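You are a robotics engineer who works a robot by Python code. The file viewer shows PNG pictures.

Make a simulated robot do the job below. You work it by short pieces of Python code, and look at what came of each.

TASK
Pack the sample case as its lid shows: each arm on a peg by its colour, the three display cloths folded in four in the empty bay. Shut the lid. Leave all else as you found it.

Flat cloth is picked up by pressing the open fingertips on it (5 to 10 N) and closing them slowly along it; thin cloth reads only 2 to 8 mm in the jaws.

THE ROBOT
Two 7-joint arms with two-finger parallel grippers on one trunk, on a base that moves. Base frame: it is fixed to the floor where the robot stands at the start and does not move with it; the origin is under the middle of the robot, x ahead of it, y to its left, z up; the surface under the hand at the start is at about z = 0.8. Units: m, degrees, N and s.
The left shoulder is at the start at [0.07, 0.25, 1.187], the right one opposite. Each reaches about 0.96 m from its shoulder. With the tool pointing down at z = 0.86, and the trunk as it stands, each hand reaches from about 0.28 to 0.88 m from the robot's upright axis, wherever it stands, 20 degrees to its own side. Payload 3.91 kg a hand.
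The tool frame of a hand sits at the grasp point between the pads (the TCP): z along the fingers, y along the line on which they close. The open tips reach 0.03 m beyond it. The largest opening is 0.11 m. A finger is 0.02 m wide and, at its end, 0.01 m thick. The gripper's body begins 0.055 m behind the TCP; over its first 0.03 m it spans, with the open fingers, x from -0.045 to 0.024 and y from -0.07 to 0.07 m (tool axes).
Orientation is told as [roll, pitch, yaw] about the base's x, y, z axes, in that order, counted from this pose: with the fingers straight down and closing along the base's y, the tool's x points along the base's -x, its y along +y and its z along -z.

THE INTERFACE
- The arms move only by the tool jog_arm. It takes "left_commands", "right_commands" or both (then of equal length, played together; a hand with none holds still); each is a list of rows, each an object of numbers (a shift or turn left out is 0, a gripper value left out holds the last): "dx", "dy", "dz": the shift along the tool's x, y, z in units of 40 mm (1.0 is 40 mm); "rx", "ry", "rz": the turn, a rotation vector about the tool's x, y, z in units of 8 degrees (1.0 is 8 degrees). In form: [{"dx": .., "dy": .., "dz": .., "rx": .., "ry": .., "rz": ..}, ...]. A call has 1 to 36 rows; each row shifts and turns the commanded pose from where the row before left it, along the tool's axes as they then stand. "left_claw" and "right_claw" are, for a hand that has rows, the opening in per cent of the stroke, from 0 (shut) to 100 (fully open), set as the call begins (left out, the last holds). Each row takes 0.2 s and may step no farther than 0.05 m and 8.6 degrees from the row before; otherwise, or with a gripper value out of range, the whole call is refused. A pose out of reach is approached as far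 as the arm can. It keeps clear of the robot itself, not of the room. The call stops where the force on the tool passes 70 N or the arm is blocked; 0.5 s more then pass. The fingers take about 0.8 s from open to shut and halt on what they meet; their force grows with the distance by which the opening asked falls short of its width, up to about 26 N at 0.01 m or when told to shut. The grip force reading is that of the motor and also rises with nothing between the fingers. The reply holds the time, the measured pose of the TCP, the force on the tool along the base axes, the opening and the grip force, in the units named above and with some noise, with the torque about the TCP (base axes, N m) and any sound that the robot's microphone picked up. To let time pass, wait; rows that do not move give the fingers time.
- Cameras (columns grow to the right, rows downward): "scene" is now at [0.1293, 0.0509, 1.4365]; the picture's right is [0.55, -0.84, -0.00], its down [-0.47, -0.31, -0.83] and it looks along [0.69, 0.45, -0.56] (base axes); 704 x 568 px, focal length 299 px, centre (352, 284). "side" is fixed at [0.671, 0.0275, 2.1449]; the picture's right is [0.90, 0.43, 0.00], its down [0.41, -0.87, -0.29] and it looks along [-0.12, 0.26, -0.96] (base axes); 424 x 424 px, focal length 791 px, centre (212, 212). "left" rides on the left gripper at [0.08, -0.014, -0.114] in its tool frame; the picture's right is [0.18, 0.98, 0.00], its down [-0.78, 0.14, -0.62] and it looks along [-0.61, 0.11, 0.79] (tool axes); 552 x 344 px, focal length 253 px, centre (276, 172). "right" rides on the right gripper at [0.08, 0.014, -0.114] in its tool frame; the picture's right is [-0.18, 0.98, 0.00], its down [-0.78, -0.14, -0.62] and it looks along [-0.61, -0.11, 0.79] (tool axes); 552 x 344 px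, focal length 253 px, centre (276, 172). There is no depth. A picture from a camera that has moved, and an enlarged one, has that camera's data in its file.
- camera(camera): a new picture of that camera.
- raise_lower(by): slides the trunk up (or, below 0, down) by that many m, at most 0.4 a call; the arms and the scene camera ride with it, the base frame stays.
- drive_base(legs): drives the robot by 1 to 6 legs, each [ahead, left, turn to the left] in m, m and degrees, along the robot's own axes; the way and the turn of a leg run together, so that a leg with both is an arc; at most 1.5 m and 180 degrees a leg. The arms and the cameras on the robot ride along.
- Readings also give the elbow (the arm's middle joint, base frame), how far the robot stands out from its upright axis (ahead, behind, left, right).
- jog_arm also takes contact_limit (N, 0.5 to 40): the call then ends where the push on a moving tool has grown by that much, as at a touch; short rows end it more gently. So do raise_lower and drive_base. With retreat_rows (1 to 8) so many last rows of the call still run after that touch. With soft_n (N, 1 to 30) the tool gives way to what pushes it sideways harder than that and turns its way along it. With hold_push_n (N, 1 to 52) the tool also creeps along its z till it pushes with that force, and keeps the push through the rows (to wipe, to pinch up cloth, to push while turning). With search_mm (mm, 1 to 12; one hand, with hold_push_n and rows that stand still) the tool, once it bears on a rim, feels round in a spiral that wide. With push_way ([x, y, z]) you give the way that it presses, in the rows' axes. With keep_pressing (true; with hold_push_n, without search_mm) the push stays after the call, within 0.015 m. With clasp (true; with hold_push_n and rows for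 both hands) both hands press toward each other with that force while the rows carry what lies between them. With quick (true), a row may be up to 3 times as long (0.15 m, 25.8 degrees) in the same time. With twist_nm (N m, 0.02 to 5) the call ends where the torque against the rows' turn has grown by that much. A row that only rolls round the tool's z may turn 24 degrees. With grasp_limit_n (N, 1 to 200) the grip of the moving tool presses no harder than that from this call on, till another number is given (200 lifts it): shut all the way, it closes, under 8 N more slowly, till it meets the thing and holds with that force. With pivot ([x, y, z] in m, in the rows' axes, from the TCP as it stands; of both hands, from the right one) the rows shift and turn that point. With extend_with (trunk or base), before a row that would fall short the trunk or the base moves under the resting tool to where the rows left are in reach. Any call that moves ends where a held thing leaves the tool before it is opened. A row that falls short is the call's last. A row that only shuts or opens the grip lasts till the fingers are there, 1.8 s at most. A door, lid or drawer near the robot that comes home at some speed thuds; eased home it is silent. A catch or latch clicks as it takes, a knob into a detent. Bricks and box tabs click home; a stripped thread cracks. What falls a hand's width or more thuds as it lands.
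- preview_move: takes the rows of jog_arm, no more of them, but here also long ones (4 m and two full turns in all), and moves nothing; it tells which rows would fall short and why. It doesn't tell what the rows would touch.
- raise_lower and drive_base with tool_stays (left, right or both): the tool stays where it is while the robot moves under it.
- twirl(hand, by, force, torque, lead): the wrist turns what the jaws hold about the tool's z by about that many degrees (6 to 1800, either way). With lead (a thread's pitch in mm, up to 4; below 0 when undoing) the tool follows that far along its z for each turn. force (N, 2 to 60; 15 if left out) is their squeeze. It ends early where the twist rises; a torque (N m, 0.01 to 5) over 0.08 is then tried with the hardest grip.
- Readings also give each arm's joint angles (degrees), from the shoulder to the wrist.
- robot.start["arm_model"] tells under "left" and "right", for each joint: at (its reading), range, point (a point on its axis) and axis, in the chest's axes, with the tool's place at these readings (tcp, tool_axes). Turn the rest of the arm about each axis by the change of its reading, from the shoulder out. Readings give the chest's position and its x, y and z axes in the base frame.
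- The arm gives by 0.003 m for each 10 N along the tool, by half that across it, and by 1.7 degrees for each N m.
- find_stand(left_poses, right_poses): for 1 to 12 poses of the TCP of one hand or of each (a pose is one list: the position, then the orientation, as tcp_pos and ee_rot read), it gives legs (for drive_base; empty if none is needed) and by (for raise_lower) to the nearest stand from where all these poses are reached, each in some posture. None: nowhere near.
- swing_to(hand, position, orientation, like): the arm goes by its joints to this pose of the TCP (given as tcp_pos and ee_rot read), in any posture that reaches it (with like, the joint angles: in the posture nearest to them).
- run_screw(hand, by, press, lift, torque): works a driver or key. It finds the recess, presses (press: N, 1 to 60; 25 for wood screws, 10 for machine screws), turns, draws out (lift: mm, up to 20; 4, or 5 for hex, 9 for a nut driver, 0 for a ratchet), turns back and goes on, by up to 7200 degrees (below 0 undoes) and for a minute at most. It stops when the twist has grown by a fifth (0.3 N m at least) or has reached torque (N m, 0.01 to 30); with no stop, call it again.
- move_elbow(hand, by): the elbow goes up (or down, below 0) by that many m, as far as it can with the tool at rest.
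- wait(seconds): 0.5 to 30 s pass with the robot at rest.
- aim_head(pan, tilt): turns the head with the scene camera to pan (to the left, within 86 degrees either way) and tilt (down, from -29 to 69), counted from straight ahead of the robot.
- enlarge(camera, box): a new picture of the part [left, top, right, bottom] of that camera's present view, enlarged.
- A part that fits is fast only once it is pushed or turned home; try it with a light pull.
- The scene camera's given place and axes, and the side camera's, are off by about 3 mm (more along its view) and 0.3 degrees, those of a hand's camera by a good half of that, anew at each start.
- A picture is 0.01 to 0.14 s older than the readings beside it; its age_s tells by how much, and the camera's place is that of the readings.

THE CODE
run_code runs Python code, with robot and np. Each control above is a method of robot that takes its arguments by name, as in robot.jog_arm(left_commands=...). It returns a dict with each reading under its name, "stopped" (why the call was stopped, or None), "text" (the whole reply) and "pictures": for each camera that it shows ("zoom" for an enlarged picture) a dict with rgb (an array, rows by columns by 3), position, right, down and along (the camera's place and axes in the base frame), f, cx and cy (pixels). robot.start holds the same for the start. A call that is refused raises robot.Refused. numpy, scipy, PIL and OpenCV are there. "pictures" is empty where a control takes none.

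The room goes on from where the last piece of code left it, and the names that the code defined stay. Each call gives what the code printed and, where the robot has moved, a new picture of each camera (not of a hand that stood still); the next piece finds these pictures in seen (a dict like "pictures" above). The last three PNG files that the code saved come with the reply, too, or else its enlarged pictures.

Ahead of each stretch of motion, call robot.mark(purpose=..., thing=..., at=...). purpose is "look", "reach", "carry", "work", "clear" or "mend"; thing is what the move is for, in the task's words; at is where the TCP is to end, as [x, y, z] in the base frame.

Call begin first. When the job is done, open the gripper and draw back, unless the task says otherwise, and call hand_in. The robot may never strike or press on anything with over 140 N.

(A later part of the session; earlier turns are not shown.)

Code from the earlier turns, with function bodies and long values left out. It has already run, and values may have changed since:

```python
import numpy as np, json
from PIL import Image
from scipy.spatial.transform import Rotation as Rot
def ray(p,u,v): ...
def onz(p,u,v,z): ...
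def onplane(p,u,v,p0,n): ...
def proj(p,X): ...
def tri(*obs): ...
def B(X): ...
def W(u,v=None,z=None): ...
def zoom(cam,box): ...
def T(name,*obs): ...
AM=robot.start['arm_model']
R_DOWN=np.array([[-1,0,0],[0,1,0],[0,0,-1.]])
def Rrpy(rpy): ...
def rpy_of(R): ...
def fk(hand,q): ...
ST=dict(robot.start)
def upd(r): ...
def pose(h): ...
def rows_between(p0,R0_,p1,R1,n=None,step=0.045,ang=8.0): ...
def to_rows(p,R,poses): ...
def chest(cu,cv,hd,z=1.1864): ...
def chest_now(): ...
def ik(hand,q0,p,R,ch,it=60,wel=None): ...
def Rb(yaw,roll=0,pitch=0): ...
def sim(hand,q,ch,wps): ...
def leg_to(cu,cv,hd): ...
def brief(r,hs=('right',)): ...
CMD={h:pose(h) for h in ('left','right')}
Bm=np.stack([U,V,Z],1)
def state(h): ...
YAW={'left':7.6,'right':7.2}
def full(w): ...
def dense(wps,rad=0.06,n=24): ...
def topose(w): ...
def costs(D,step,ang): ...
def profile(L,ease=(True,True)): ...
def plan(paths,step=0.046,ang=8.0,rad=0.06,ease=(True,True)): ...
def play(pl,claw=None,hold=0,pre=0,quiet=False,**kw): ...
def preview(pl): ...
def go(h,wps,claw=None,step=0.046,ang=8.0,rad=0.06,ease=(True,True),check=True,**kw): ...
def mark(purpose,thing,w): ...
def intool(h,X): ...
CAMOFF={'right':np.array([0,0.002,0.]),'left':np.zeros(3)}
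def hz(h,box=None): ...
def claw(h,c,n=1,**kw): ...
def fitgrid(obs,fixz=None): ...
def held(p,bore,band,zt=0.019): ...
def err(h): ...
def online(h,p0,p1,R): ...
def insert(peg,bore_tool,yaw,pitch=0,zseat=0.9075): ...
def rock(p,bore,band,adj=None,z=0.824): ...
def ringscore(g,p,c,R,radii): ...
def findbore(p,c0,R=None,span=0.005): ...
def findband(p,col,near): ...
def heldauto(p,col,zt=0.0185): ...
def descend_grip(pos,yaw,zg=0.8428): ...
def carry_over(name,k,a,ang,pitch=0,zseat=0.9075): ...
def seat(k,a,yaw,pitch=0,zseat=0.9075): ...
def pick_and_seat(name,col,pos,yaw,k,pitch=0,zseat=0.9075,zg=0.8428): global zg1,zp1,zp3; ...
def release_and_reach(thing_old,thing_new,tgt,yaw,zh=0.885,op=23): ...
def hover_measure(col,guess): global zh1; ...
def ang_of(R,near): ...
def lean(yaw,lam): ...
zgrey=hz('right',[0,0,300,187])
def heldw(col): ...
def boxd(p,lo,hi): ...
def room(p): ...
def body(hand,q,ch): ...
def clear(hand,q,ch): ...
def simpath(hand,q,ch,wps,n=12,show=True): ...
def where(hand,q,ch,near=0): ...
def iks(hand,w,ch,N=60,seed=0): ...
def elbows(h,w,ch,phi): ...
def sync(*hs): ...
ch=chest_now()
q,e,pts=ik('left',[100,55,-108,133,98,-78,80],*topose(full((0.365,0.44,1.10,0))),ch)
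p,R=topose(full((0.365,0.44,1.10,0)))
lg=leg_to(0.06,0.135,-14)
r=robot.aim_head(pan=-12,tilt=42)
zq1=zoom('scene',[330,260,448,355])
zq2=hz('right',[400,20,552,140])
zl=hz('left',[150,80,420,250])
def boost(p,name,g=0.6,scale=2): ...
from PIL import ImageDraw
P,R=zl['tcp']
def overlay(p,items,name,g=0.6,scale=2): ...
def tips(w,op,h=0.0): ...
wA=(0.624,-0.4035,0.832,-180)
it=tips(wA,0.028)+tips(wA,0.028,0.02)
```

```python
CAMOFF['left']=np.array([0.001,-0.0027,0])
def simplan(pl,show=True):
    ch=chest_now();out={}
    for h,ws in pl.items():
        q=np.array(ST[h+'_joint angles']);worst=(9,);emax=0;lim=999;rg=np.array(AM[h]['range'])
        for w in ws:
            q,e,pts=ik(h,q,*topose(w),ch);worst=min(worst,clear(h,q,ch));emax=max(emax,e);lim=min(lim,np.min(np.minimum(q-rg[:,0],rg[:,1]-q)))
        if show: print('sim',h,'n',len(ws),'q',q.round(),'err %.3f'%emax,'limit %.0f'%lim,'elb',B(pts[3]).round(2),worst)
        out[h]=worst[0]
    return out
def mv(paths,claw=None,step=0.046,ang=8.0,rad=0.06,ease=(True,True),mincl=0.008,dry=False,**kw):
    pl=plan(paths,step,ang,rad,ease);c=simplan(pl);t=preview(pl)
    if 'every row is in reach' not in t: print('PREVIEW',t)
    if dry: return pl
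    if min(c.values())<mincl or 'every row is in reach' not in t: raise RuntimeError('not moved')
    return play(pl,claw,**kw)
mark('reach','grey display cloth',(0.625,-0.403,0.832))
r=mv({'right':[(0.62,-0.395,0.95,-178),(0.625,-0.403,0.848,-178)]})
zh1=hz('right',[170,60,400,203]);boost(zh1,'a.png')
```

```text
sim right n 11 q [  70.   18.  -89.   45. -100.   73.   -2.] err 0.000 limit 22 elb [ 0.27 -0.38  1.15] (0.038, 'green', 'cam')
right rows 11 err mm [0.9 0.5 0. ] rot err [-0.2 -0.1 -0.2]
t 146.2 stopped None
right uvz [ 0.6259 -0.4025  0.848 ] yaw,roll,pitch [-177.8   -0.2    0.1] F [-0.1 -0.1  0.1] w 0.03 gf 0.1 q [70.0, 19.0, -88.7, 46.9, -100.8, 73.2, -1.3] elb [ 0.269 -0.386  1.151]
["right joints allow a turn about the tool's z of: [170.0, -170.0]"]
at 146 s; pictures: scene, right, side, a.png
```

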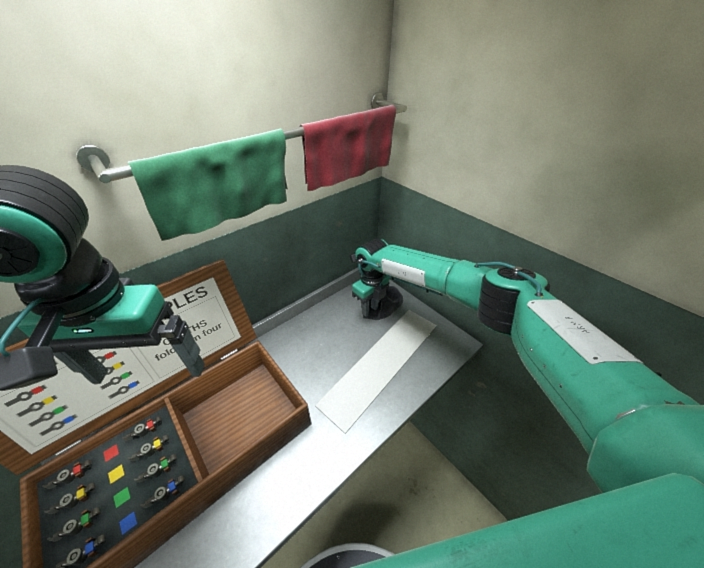

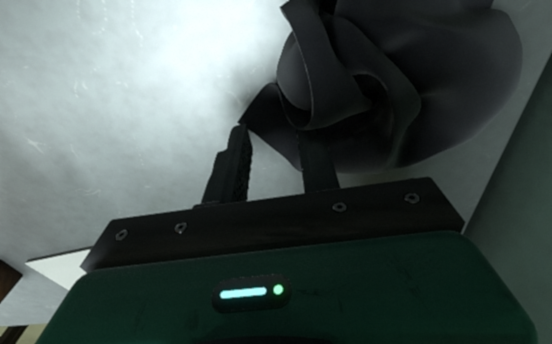

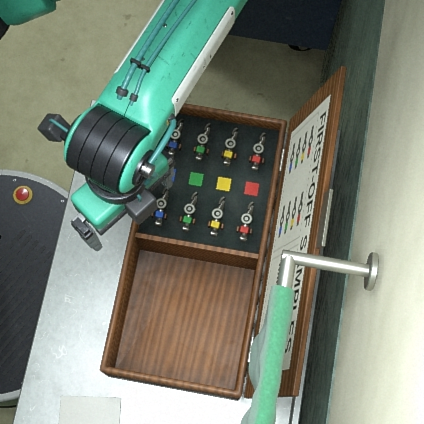

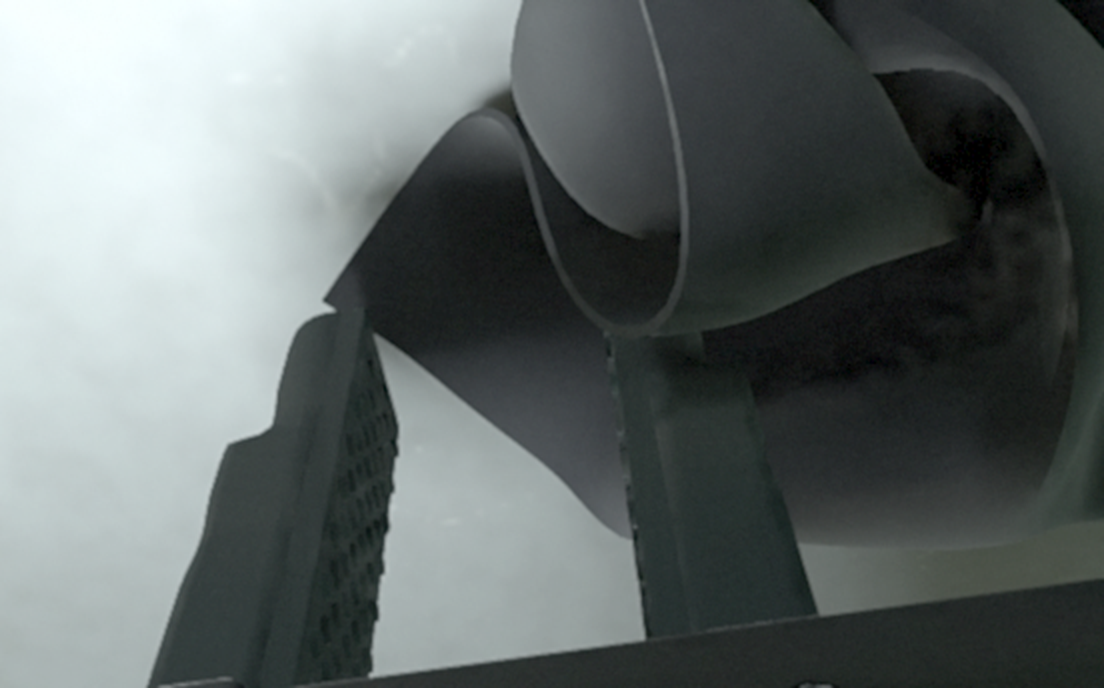

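```python
A=B(onz(zh1,163,150,0.802));print(A)
s=state('right');e=err('right')
t=np.array([A[0]-0.001,A[1]-0.029])-e[:2];print(t)
r=go('right',[(t[0],t[1],0.840,-178),(t[0],t[1],0.826,-178)],step=0.004,rad=0.003,contact_limit=3,check=False)
r=robot.jog_arm(right_commands=[{'dx':0.}]*3,hold_push_n=7);brief(r)
zh2=hz('right',[170,60,400,203]);boost(zh2,'a.png')
r=robot.jog_arm(right_commands=[{'dx':0.}]*6,right_claw=0,hold_push_n=7,grasp_limit_n=25);brief(r)
zh3=hz('right',[170,60,400,203]);boost(zh3,'b.png')
zq1=zoom('scene',[330,260,448,355]);boost(zq1,'c.png',scale=1)
```

```text
[ 0.6289 -0.3789  0.802 ]
[ 0.6271 -0.4084]
right rows 8 err mm [0.8 0.2 6. ] rot err [-0.2 -0.1 -0.2]
t 148.2 stopped stopped in row 8 (right hand): the force on the tool changed by as much as was asked; the commanded pose now lies on the row's line, as far along as the tool got
right uvz [ 0.6279 -0.4082  0.832 ] yaw,roll,pitch [-177.8   -0.2    0.1] F [ 0.2 -0.1  1. ] w 0.03 gf 0.1 q [68.9, 17.4, -88.7, 42.7, -100.6, 71.8, -3.8] elb [ 0.275 -0.376  1.143]
["right joints allow a turn about the tool's z of: [180.0, -160.0]", "stopped in row 8 (right hand): the force on the tool changed by as much as was asked; the commanded pose now lies on the row's line, as far along as the tool got"]
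t 148.9 stopped None
right uvz [ 0.6278 -0.4083  0.8316] yaw,roll,pitch [-177.8   -0.2   -0.1] F [ 0.  -0.3  6.8] w 0.03 gf 0.1 q [68.9, 17.3, -88.6, 42.5, -100.6, 71.6, -3.9] elb [ 0.275 -0.376  1.143]
["right joints allow a turn about the tool's z of: [180.0, -160.0]"]
t 155.1 stopped None
right uvz [ 0.6278 -0.408   0.8316] yaw,roll,pitch [-177.8   -0.2   -0.3] F [ 0.4 -0.3  8.3] w 0.003 gf 5.3 q [68.8, 17.4, -88.6, 42.7, -100.6, 71.4, -3.8] elb [ 0.274 -0.376  1.143]
["right joints allow a turn about the tool's z of: [180.0, -160.0]"]
at 155 s; pictures: scene, right, side, a.png, b.png, c.png
```

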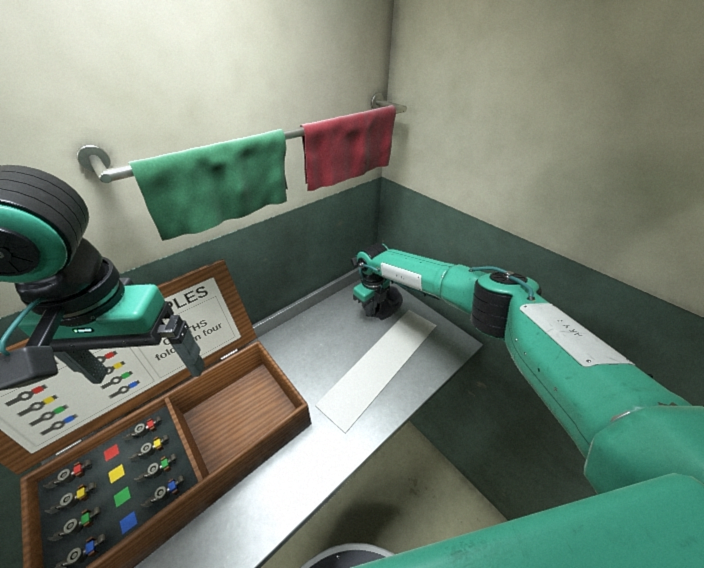

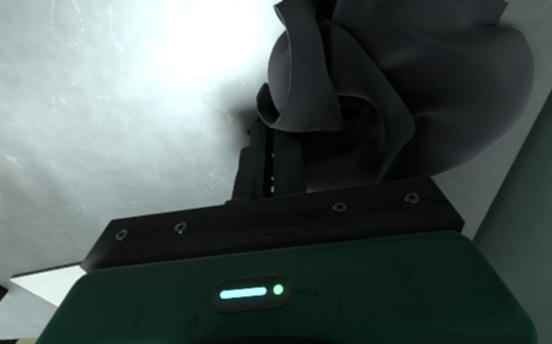

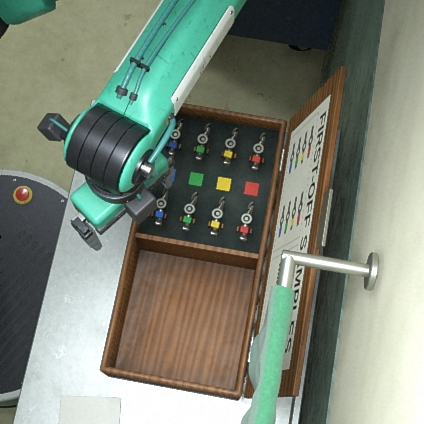

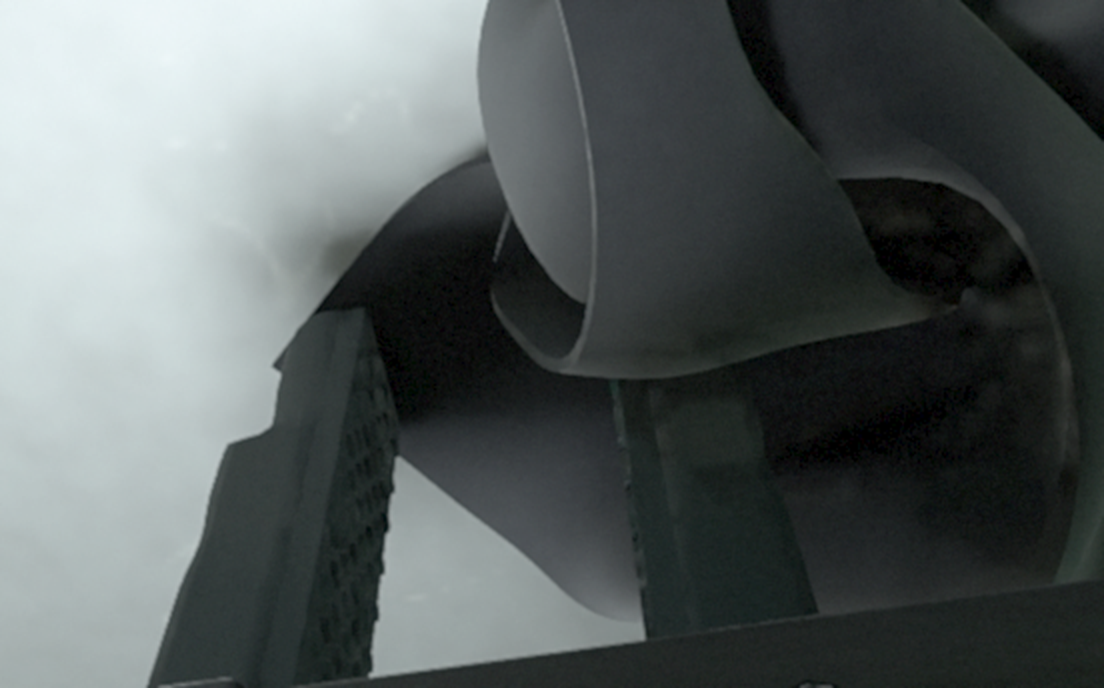

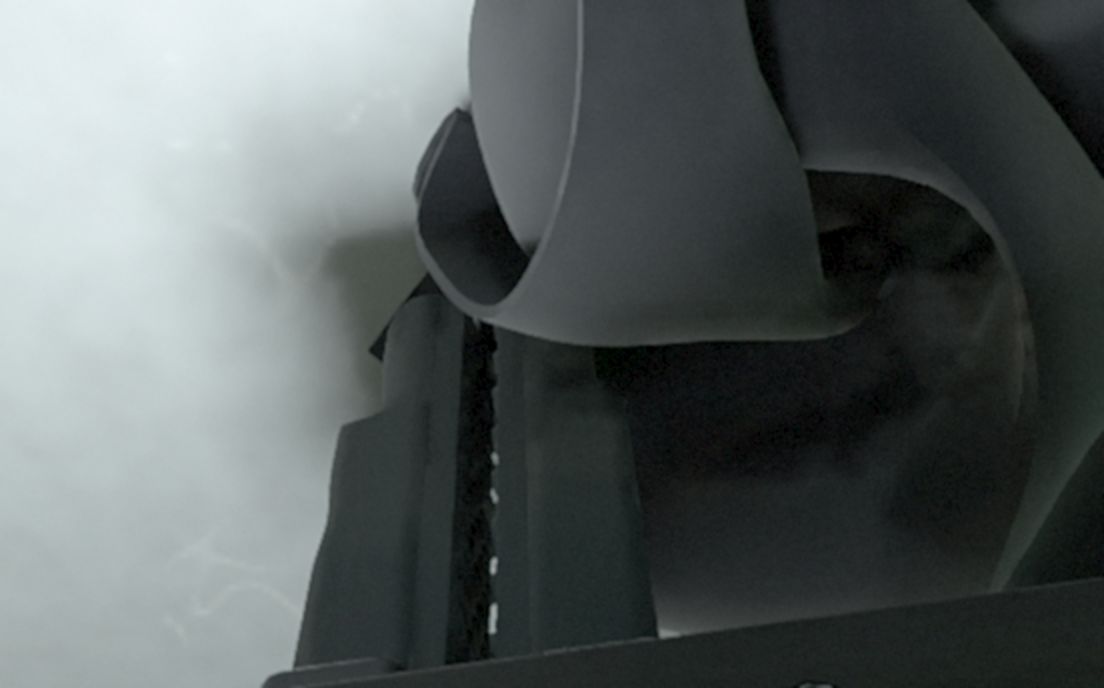

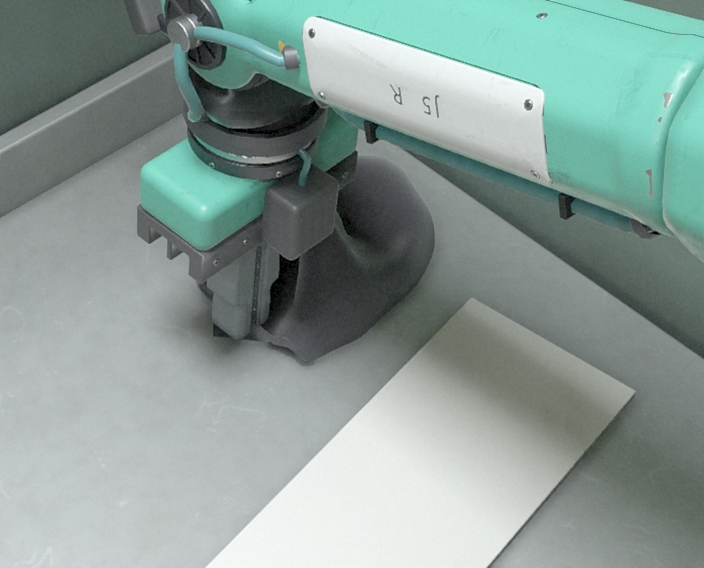

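```python
sync('right')
mark('carry','grey display cloth',(0.545,-0.33,1.21))
r=mv({'right':[(0.622,-0.40,0.90,-175)]},claw={'right':0},step=0.025,grasp_limit_n=200,ease=(True,False))
if r['right_grip_width']>0.0012:
    r=mv({'right':[(0.56,-0.35,1.05,-135),(0.545,-0.33,1.21,-110)]},step=0.035,ease=(False,True),hold=2)
Sx=robot.camera(camera='scene')['pictures']['scene']
c=proj(Sx,W(0.545,-0.33,1.0))[0]
zq1=zoom('scene',[c[0]-110,c[1]-90,c[0]+110,c[1]+90]);boost(zq1,'a.png',scale=1)
```

```text
sim right n 4 q [  73.   22.  -88.   53. -100.   77.   -1.] err 0.000 limit 38 elb [ 0.26 -0.4   1.17] (0.041, 'bwall', 'cam')
right rows 4 err mm [-0.1 -0.3 -3.4] rot err [ 0.  -0.3  0.2]
t 156.9 stopped None
right uvz [ 0.6219 -0.4003  0.8966] yaw,roll,pitch [-175.2   -0.     0.3] F [ 0.1 -0.2  0.2] w 0.0027 gf 5.4 q [73.4, 22.4, -88.3, 54.2, -100.0, 77.4, -0.5] elb [ 0.258 -0.406  1.175]
["right joints allow a turn about the tool's z of: [170.0, -170.0]"]
sim right n 11 q [ 96.  34. -81.  85. -86. 102. -46.] err 0.000 limit 13 elb [ 0.21 -0.46  1.32] (0.024, 'red', 'cam')
right rows 13 err mm [ 1.6 -0.6 -3. ] rot err [0.4 0.2 0.3]
t 159.7 stopped None
right uvz [ 0.5466 -0.3306  1.207 ] yaw,roll,pitch [-110.3    0.3    0.3] F [ 0.1 -0.   0. ] w 0.0027 gf 5.5 q [95.2, 33.8, -80.3, 85.8, -86.3, 102.8, -45.3] elb [ 0.206 -0.459  1.317]
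["right joints allow a turn about the tool's z of: [220.0, -120.0]"]
at 160 s; pictures: scene, right, side, a.png
```

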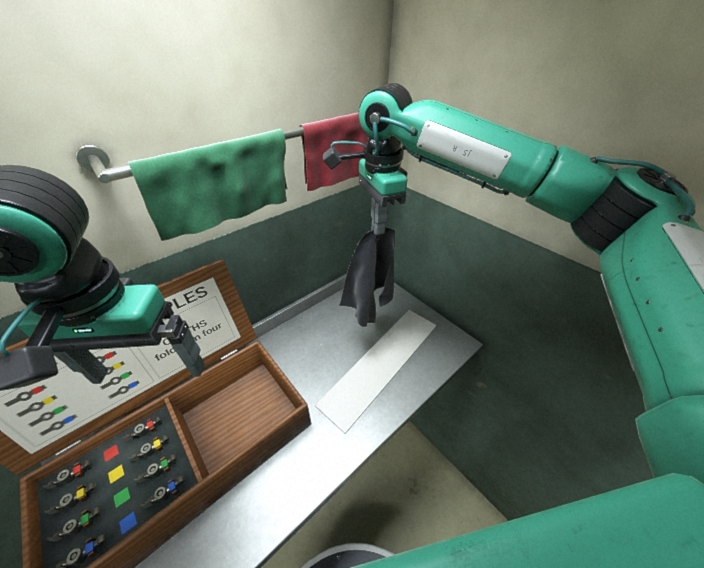

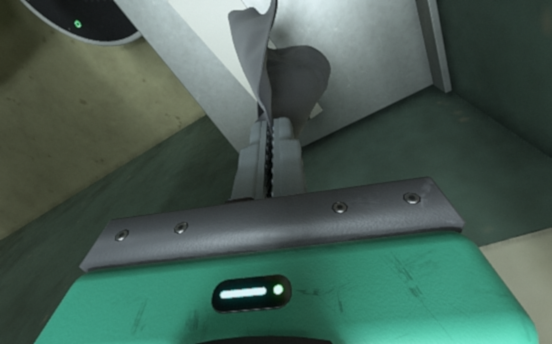

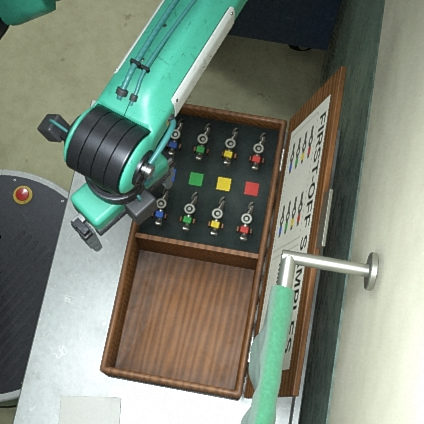

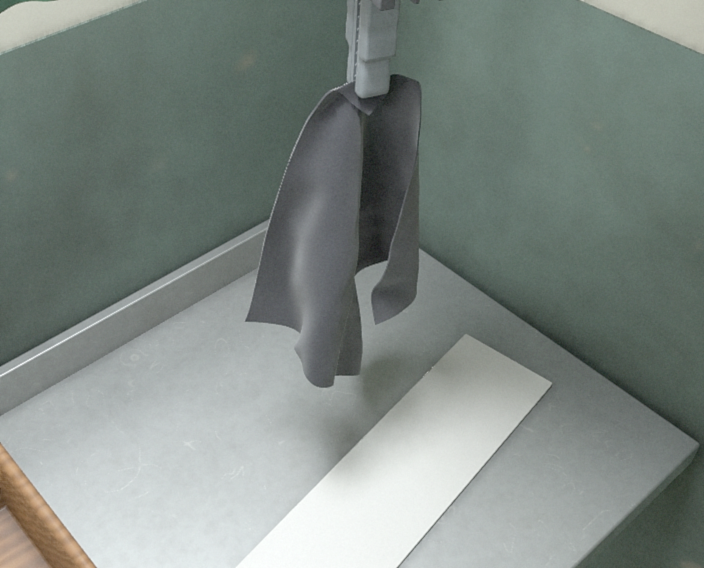

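```python
zq2=hz('right',[190,0,370,135]);boost(zq2,'a.png')
zq3=zoom('scene',[320,255,420,336]);boost(zq3,'b.png',scale=1)
Hl=hz('left');boost(Hl,'c.png',g=0.9)
print(proj(Hl,W(0.545,-0.25,0.97)))
```

```text
[[ 99.8503 177.9269]]
at 163 s; pictures: a.png, b.png, c.png
```

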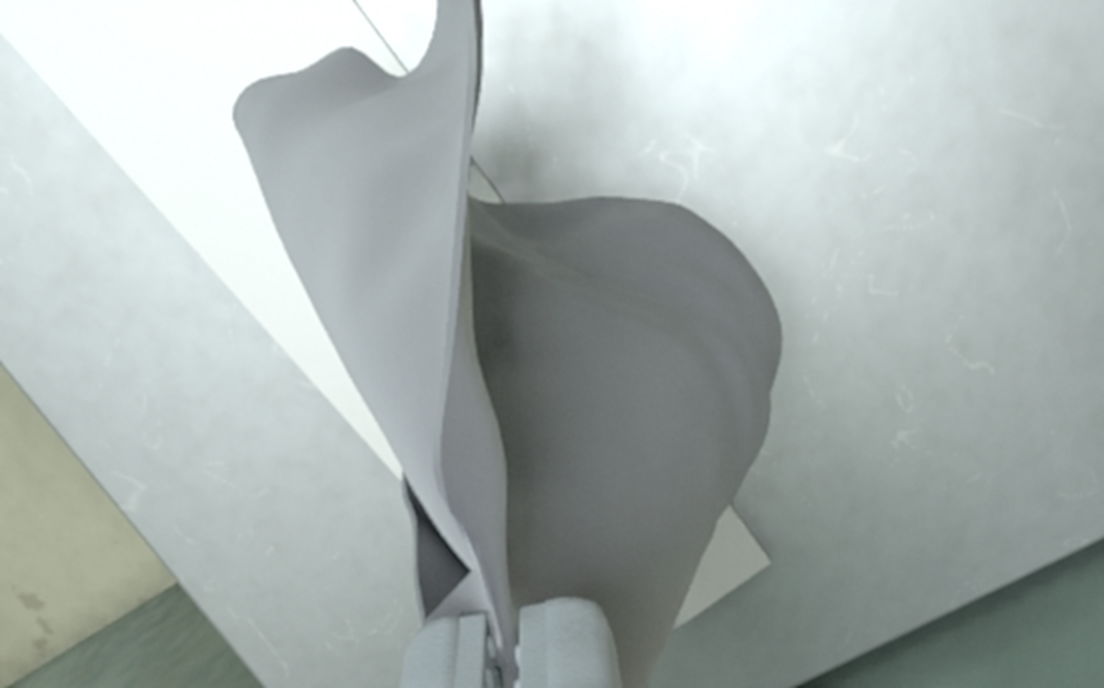

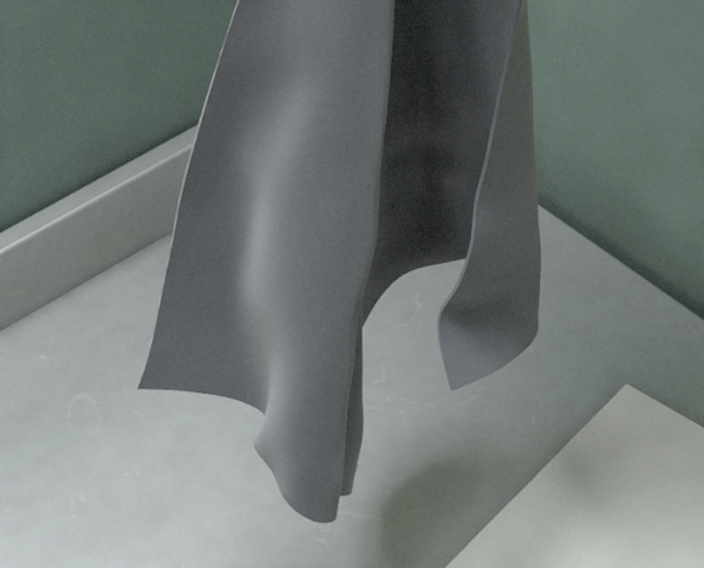

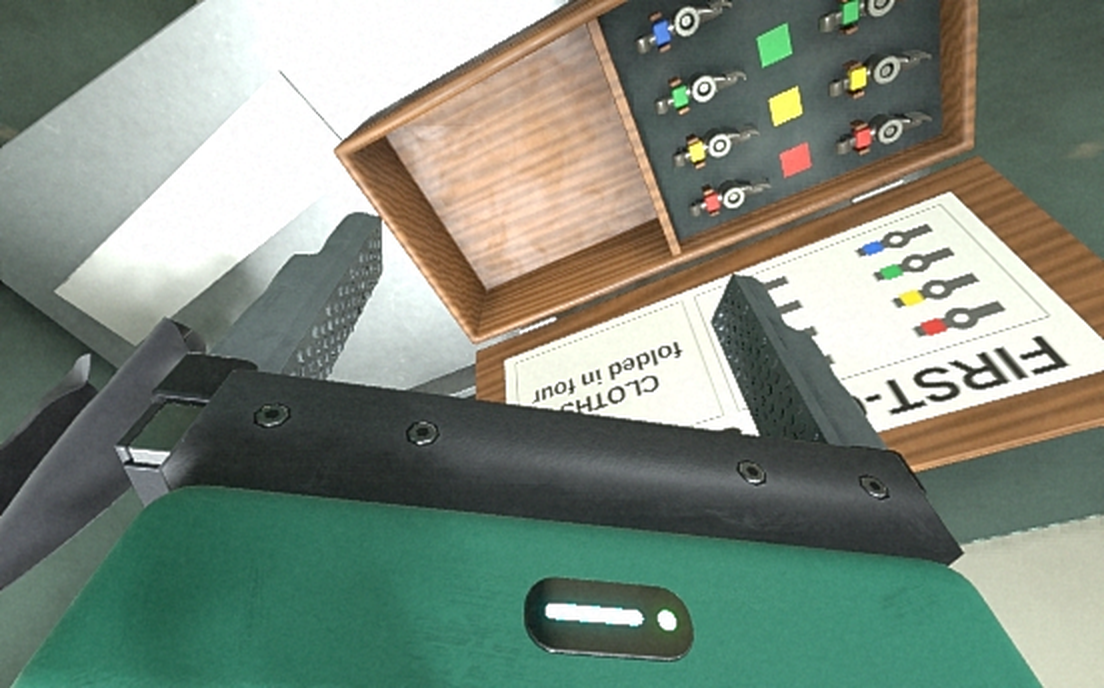

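```python
def edgeplane(p,a,b):
    o,d1=ray(p,*a);_,d2=ray(p,*b);n=np.cross(d1,d2);return o,n/np.linalg.norm(n)
o,n=edgeplane(zq2,(239,50),(239,0))
Bc=onplane(zq3,139,388,o,n);print('B',B(Bc),'px in right',proj(zq2,Bc),'dist to tips',np.linalg.norm(Bc-(pose('right')[0]-[0,0,0.03])))
for uv in((160,300),(178,210),(205,110),(238,0)):
    X=onplane(zq3,*uv,o,n);print(B(X),proj(zq2,X))
T('bottom valley',(zq3,266,413),(zq2,203,37))
T('bottom bump',(zq3,254,447),(zq2,174,23))
T('bottom fold',(zq3,325,522),(zq2,117,55),(Hl,83,159))
T('corner C',(zq3,451,390),(Hl,44,177))
print('board corner scene vs hand',B(onz(zq3,626,384,0.804)),B(onz(zq2,385,281,0.804)))
```

```text
B [ 0.5809 -0.2506  0.9677] px in right [[238.9956 -79.2945]] dist to tips 0.22670762579142495
[ 0.5777 -0.2587  1.0091] [[238.9966 -52.7853]]
[ 0.5753 -0.2655  1.0487] [[238.9977 -25.5325]]
[ 0.5716 -0.2744  1.0894] [[238.9994  19.4797]]
[ 0.5673 -0.2844  1.1308] [[239.0019  84.229 ]]
bottom valley [ 0.5964 -0.1311  0.9662] [ 0.5436 -0.2781  0.9662] [0. 0.]
bottom bump [ 0.5852 -0.1216  0.9644] [ 0.5352 -0.2661  0.9644] [0.0007 0.0007]
bottom fold [ 0.554  -0.1283  0.9531] [ 0.5033 -0.2647  0.9531] [0.004  0.0027 0.005 ]
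corner C [ 0.5661 -0.1879  0.9795] [ 0.4999 -0.3254  0.9795] [0.001 0.001]
board corner scene vs hand [ 0.5575 -0.5151  0.804 ] [ 0.5567 -0.5119  0.804 ]
at 163 s; pictures: none, as the robot has not moved
```

```python
def Rb(yaw,a=0,b=0):
    "tool down, turned by yaw, then tilted by the rotation vector (a about u, b about v), degrees"
    return Bm@Rot.from_rotvec([a,b,0],degrees=True).as_matrix()@Rot.from_euler('z',yaw,degrees=True).as_matrix()@R_DOWN
def ang_of(R,near):
    M=Bm.T@R@R_DOWN.T;z=M[:,2];ax=np.cross([0,0,1],z);s=np.linalg.norm(ax);rv=ax/s*np.degrees(np.arctan2(s,z[2])) if s>1e-9 else np.zeros(3)
    Y=Rot.from_rotvec(rv,degrees=True).as_matrix().T@M;y=np.degrees(np.arctan2(Y[1,0],Y[0,0]))
    return (near+((y-near+180)%360-180),rv[0],rv[1])
def state(h):
    p,R=CMD[h];return np.r_[B(p),ang_of(R,YAW[h])]
def brief(r,hs=('right',)):
    upd(r);print('t',r.get('t'),'stopped',r['stopped'])
    for h in hs:
        p,R=pose(h)
        print(h,'uvz',B(p),'ang',np.round(ang_of(R,YAW[h]),1),'F',B(r[h+'_wrist_force']).round(1),'w',r[h+'_grip_width'],'gf',r[h+'_grip_force'],'q',r[h+'_joint angles'],'elb',B(r[h+'_elbow']).round(3))
    ex=[l for l in r['text'].split('\n') if not l.startswith(('left_','right_','t:','trunk','robot x','stands','chest','head','stopped','left joints','right joints'))]
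    if ex: print(ex)
def zdir(o): return B(Rb(*o)[:,2])
sync('left','right');print(state('left'),state('right'))
hp=state('right')[:3];rel=B(Bc)-hp;dy=82
rel2=Rot.from_euler('z',dy,degrees=True).apply(rel);hp2=np.array([0.555,-0.31,1.207]);B2=hp2+rel2;print('B after turn',B2)
oL=lean(-146+dy,-70);pre=B2+[0,0,0.012]-zdir(oL)*0.075;print(oL,pre)
pl=mv({'right':[(0.55,-0.32,1.207,-110+dy*0.6),(*hp2,-110+dy)],'left':[(0.44,-0.08,1.12,*lean(-55,-45)),(*pre,*oL)]},dry=True)
ch=chest_now();q=np.array(ST['left_joint angles'])
for w in pl['left']:
    q,e,_=ik('left',q,*topose(w),ch);print(w.round(2),q.round(),clear('left',q,ch))
g=B2+[0,0,0.012]-zdir(oL)*0.005
simpath('left',q,ch,[(*pre,*oL),(*g,*oL),(0.45,-0.16,1.02,*lean(-80,-35)),(0.46,-0.135,1.08,-90,0,-15),(0.66,-0.135,0.925,-90,0,-25),(0.53,-0.135,0.84,-90,0,-30)])
```

```text
[  0.4997   0.12     1.2005 -35.8     -0.1622   0.117 ] [   0.5466   -0.3306    1.207  -110.2993    0.3263    0.3058]
B after turn [ 0.4805 -0.2649  0.9677]
(np.float64(-64.0), np.float64(-62.91558324094169), np.float64(-30.68598027523542)) [ 0.4496 -0.2015  1.0053]
sim right n 16 q [  94.   31.  -79.   85.  -87.  103. -126.] err 0.000 limit 12 elb [ 0.22 -0.45  1.31] (0.036, 'rwall', 'elbow')
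sim left n 16 q [  80.   13. -117.  116.   -8.  -69.  105.] err 0.000 limit 5 elb [0.62 0.2  1.21] (0.068, 'bwall', 'elbow')
[  0.5    0.11   1.19 -37.18  -2.81  -1.75] [112.  51. -94. 134. 106. -88.  73.] (0.103, 'bwall', 'elbow')
[  0.49   0.08   1.18 -39.65  -7.52  -5.08] [111.  48. -94. 136.  99. -83.  76.] (0.095, 'bwall', 'elbow')
[  0.48   0.05   1.17 -42.72 -13.4   -9.23] [109.  44. -95. 138.  90. -79.  80.] (0.087, 'bwall', 'elbow')
[  0.47   0.02   1.16 -45.8  -19.28 -13.39] [107.  40. -97. 139.  79. -76.  84.] (0.079, 'bwall', 'elbow')
[  0.46  -0.02   1.15 -48.88 -25.16 -17.55] [105.  34. -99. 139.  67. -75.  90.] (0.073, 'bwall', 'elbow')
[  0.45  -0.03   1.14 -50.65 -28.56 -19.92] [ 104.   31. -100.  139.   60.  -75.   92.] (0.07, 'bwall', 'elbow')
[  0.45  -0.05   1.13 -51.8  -30.88 -21.39] [ 103.   29. -101.  139.   55.  -76.   94.] (0.069, 'bwall', 'elbow')
[  0.45  -0.06   1.13 -52.96 -33.29 -22.78] [ 101.   27. -103.  138.   50.  -76.   95.] (0.069, 'bwall', 'elbow')
[  0.45  -0.07   1.12 -54.1  -35.79 -24.07] [ 100.   25. -104.  138.   44.  -76.   97.] (0.068, 'bwall', 'elbow')
[  0.44  -0.09   1.11 -55.24 -38.42 -25.23] [  98.   23. -105.  137.   39.  -76.   98.] (0.069, 'bwall', 'elbow')
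[  0.44  -0.1    1.1  -56.37 -41.19 -26.26] [  96.   22. -107.  135.   33.  -76.   98.] (0.069, 'bwall', 'elbow')
[  0.44  -0.11   1.09 -57.49 -44.13 -27.11] [  94.   20. -108.  134.   27.  -76.   99.] (0.07, 'bwall', 'elbow')
[  0.44  -0.13   1.07 -59.03 -48.54 -28.  ] [  91.   19. -111.  131.   19.  -74.  100.] (0.072, 'bwall', 'elbow')
[  0.45  -0.17   1.04 -61.46 -55.55 -29.31] [  86.   16. -114.  124.    5.  -72.  102.] (0.078, 'bwall', 'elbow')
[  0.45  -0.19   1.02 -63.15 -60.46 -30.23] [  82.   14. -116.  119.   -4.  -70.  104.] (0.073, 'lid', 'elbow')
[  0.45  -0.2    1.01 -64.   -62.92 -30.69] [  80.   13. -117.  116.   -8.  -69.  105.] (0.07, 'lid', 'elbow')
[  0.48  -0.26   0.98 -64.   -62.92 -30.69] [  79.    8. -116.  103.   -8.  -61.  106.] err 0.000 elb [0.6  0.17 1.2 ] (0.071, 'lid', 'elbow')
[  0.45  -0.16   1.02 -80.   -34.47  -6.08] [ 106.   12. -124.  118.   48.  -40.   79.] err 0.000 elb [0.61 0.2  1.38] (0.067, 'rail', 'elbow')
[  0.46  -0.14   1.08 -90.     0.   -15.  ] [ 123.   -2. -125.  108.  103.  -58.   36.] err 0.000 elb [0.53 0.13 1.49] (0.079, 'rail', 'elbow')
[  0.66  -0.14   0.92 -90.     0.   -25.  ] [ 105.   -2. -144.   84.   86.  -48.   28.] err 0.000 elb [0.57 0.12 1.37] (0.043, 'green', 'fore')
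[  0.53  -0.14   0.84 -90.     0.   -30.  ] [  98.  -15. -147.   91.   71.  -53.   57.] err 0.000 elb [0.52 0.04 1.32] (0.025, 'case', 'cam')
at 165 s; pictures: scene, side
```

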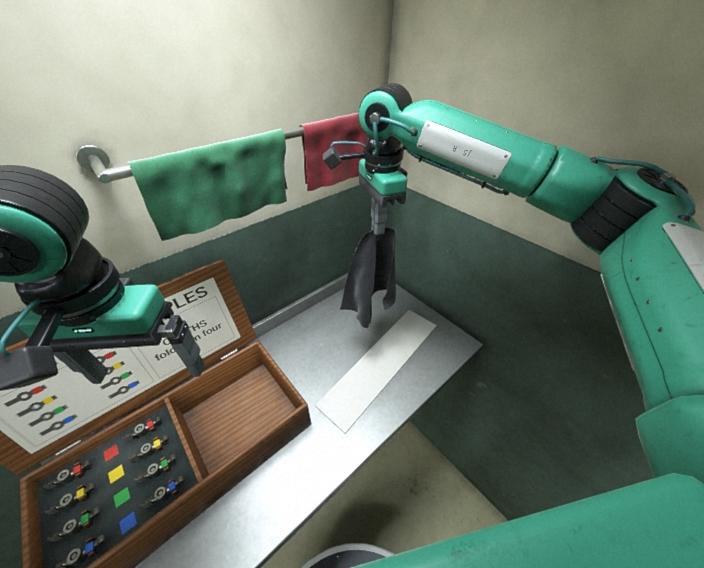

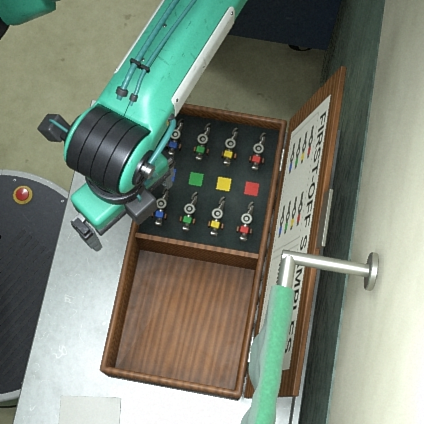

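```python
mark('reach','grey display cloth',g)
pre=B2+[0,0,0.012]-zdir(oL)*0.085
r=mv({'right':[(0.55,-0.32,1.207,-110+dy*0.75),(*hp2,-110+dy)],'left':[(0.455,-0.09,1.11,*lean(-55,-42)),(*pre,*oL)]},claw={'left':40},hold=5,ang=7)
Sx=robot.camera(camera='scene')['pictures']['scene']
c=proj(Sx,W(*B2))[0]
zq1=zoom('scene',[c[0]-70,c[1]-70,c[0]+70,c[1]+43]);boost(zq1,'a.png',scale=1)
Hl=hz('left');boost(Hl,'b.png',g=0.8)
Hr=hz('right');boost(Hr,'c.png',g=0.8)
```

```text
sim right n 18 q [  94.   31.  -79.   85.  -87.  103. -126.] err 0.000 limit 12 elb [ 0.22 -0.45  1.31] (0.035, 'rwall', 'elbow')
sim left n 18 q [  79.   14. -116.  118.   -9.  -70.  104.] err 0.000 limit 7 elb [0.62 0.21 1.2 ] (0.066, 'lid', 'elbow')
right rows 23 err mm [-0.3 -0.4 -0.7] rot err [ 0.3 -0.2  0. ]
left rows 23 err mm [ 0.6 -0.   0.1] rot err [-0.   0.2  0. ]
t 170.5 stopped None
right uvz [ 0.5547 -0.3104  1.2063] ang [-28.   -0.4  -0. ] F [ 0.   0.  -0.1] w 0.0027 gf 5.1 q [94.7, 31.5, -79.6, 86.2, -87.3, 103.0, -125.1] elb [ 0.22  -0.451  1.315]
left uvz [ 0.4461 -0.1931  1.0089] ang [-64.  -62.7 -30.6] F [-0.7  0.3 -0.5] w 0.0441 gf 0.0 q [79.4, 13.9, -115.3, 118.7, -8.1, -70.5, 103.1] elb [0.617 0.21  1.202]
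at 171 s; pictures: scene, right, left, side, a.png, b.png, c.png
```

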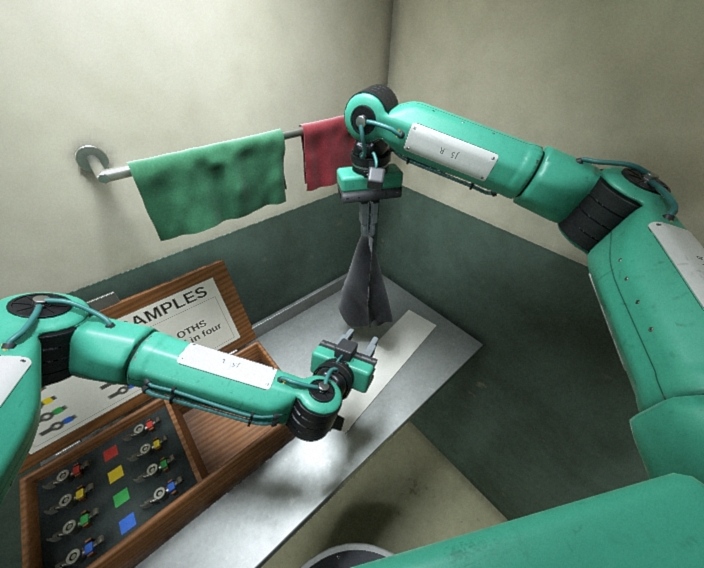

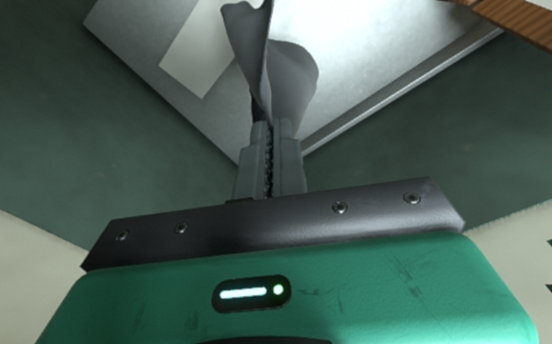

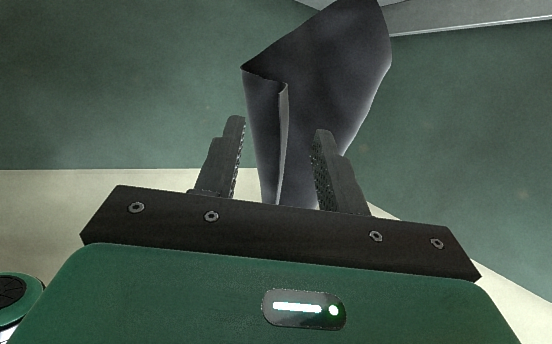

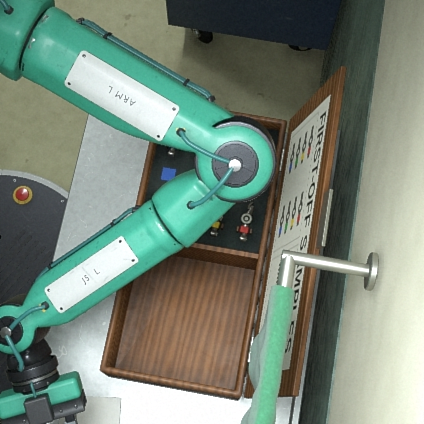

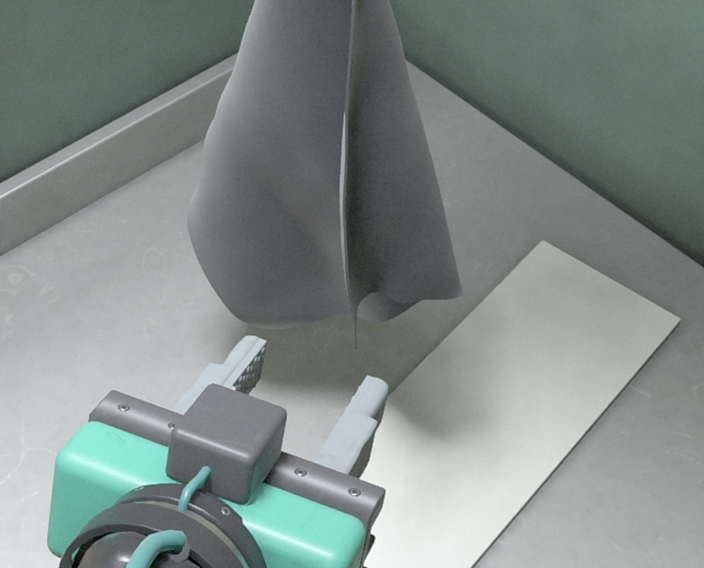

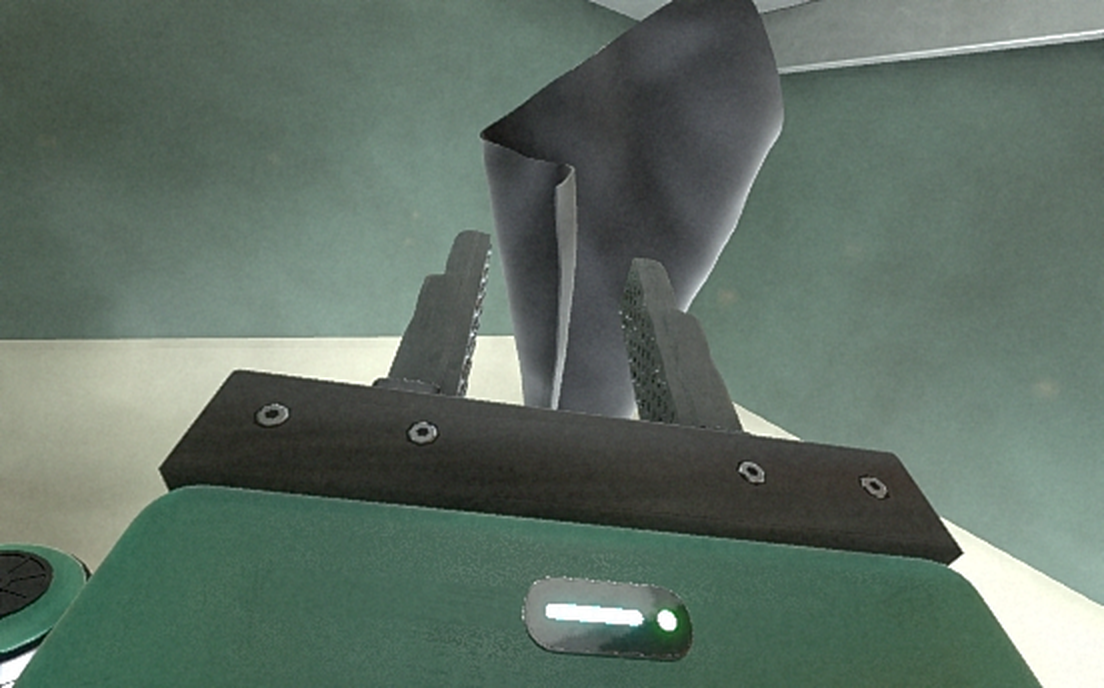

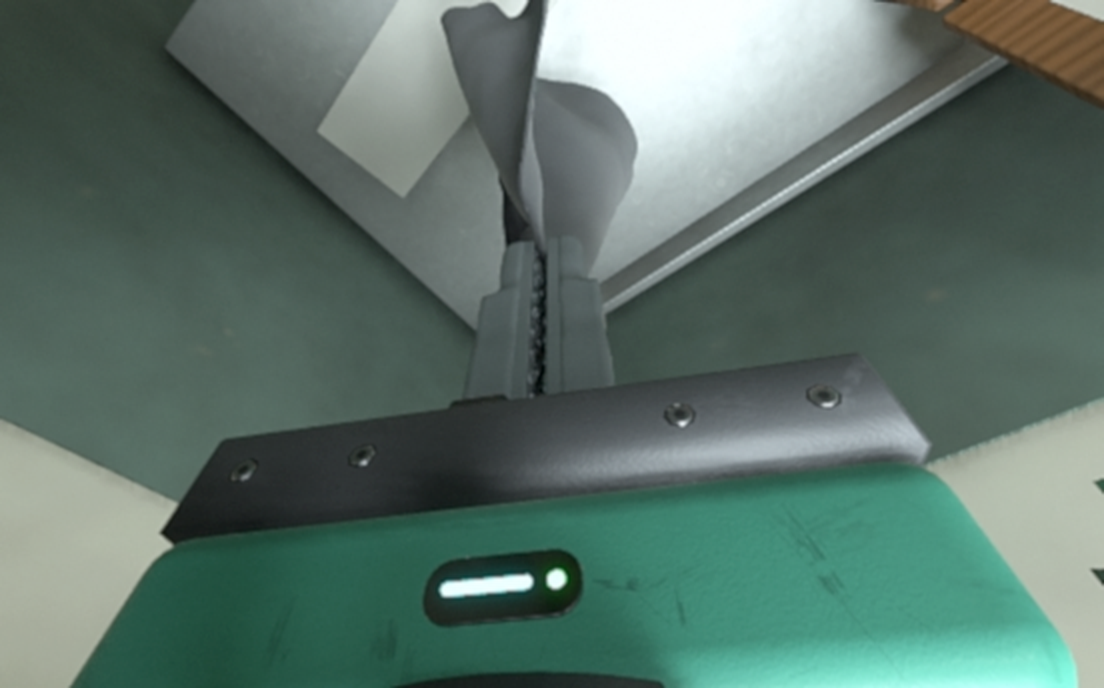

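```python
X=T('B',(Hl,278.5,92),(zq1,356,348));print('in left tool',intool('left',X))
ims=[]
for i in range(3):
    a=hz('left',[230,50,350,125]);b=zoom('scene',[c[0]-30,c[1]-30,c[0]+30,c[1]+18]);ims.append((a,b))
im=Image.new('RGB',(552*3,344+445))
for i,(a,b) in enumerate(ims):
    im.paste(Image.fromarray((255*(a['rgb']/255.)**0.6).astype(np.uint8)),(552*i,0));im.paste(Image.fromarray(b['rgb']).resize((552,445)),(552*i,344))
im.save('a.png')
```

```text
B [ 0.53   -0.1346  0.9717] [ 0.4785 -0.2647  0.9717] [0.0004 0.0004]
in left tool [ 0.0078 -0.0023  0.0866]
at 171 s; pictures: a.png
```

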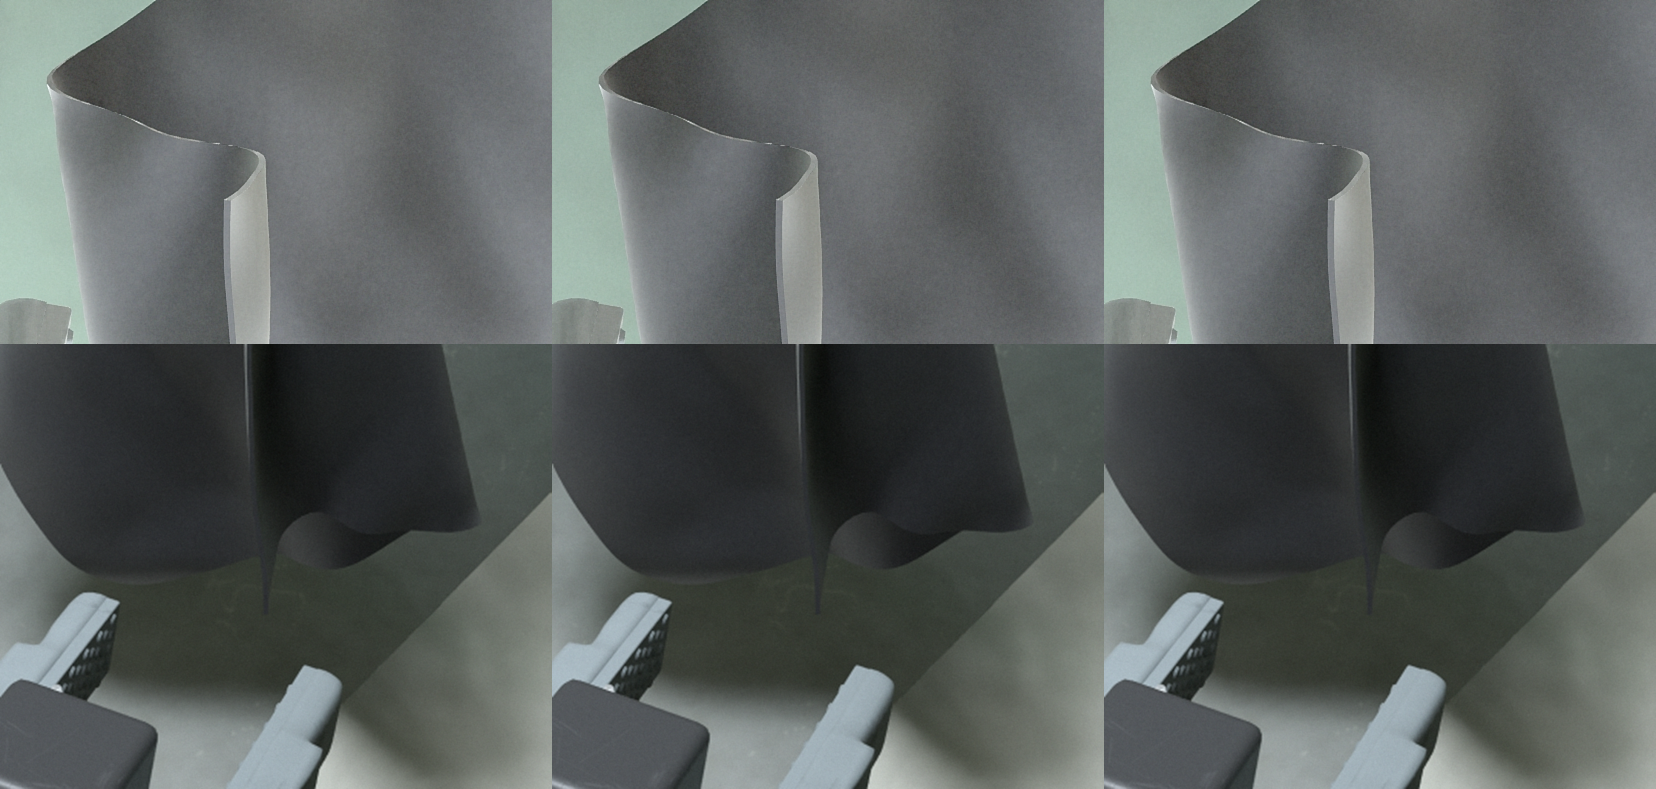

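```python
sync('left')
Bq=B(X);oL=lean(-55,-68);tip=Bq+0.029*np.array([np.cos(np.radians(-46)),np.sin(np.radians(-46)),0])+[0,0,0.013];g=tip-0.03*zdir(oL)
mark('reach','grey display cloth',g)
r=mv({'left':[(*(g-0.045*zdir(oL)),*oL),(*g,*oL)]},claw={'left':26},step=0.025,rad=0.03)
a=hz('left',[190,60,370,172]);boost(a,'a.png')
r=claw('left',0,n=2)
a=hz('left',[190,60,370,172]);boost(a,'b.png')
zq1=zoom('scene',[c[0]-70,c[1]-70,c[0]+70,c[1]+43]);boost(zq1,'c.png',scale=1)
```

```text
sim left n 5 q [  78.    6. -111.  103.   -1.  -70.  103.] err 0.000 limit 27 elb [0.6  0.16 1.19] (0.069, 'lid', 'elbow')
left rows 5 err mm [ 0.1 -0.4 -0.4] rot err [ 0.2 -0.2  0.1]
t 172.5 stopped None
left uvz [ 0.4828 -0.2632  0.9956] ang [-55.2 -56.  -38.9] F [-0.4  0.4 -0.1] w 0.0289 gf 0.1 q [77.8, 6.1, -111.2, 103.8, -0.8, -70.9, 102.6] elb [0.595 0.16  1.19 ]
t 173.8 stopped None
left uvz [ 0.4833 -0.263   0.9954] ang [-55.3 -56.  -38.8] F [-0.7  0.6 -0.2] w 0.0019 gf 26.1 q [77.8, 6.1, -111.2, 103.8, -0.7, -70.8, 102.6] elb [0.595 0.16  1.191]
at 174 s; pictures: scene, left, side, a.png, b.png, c.png
```

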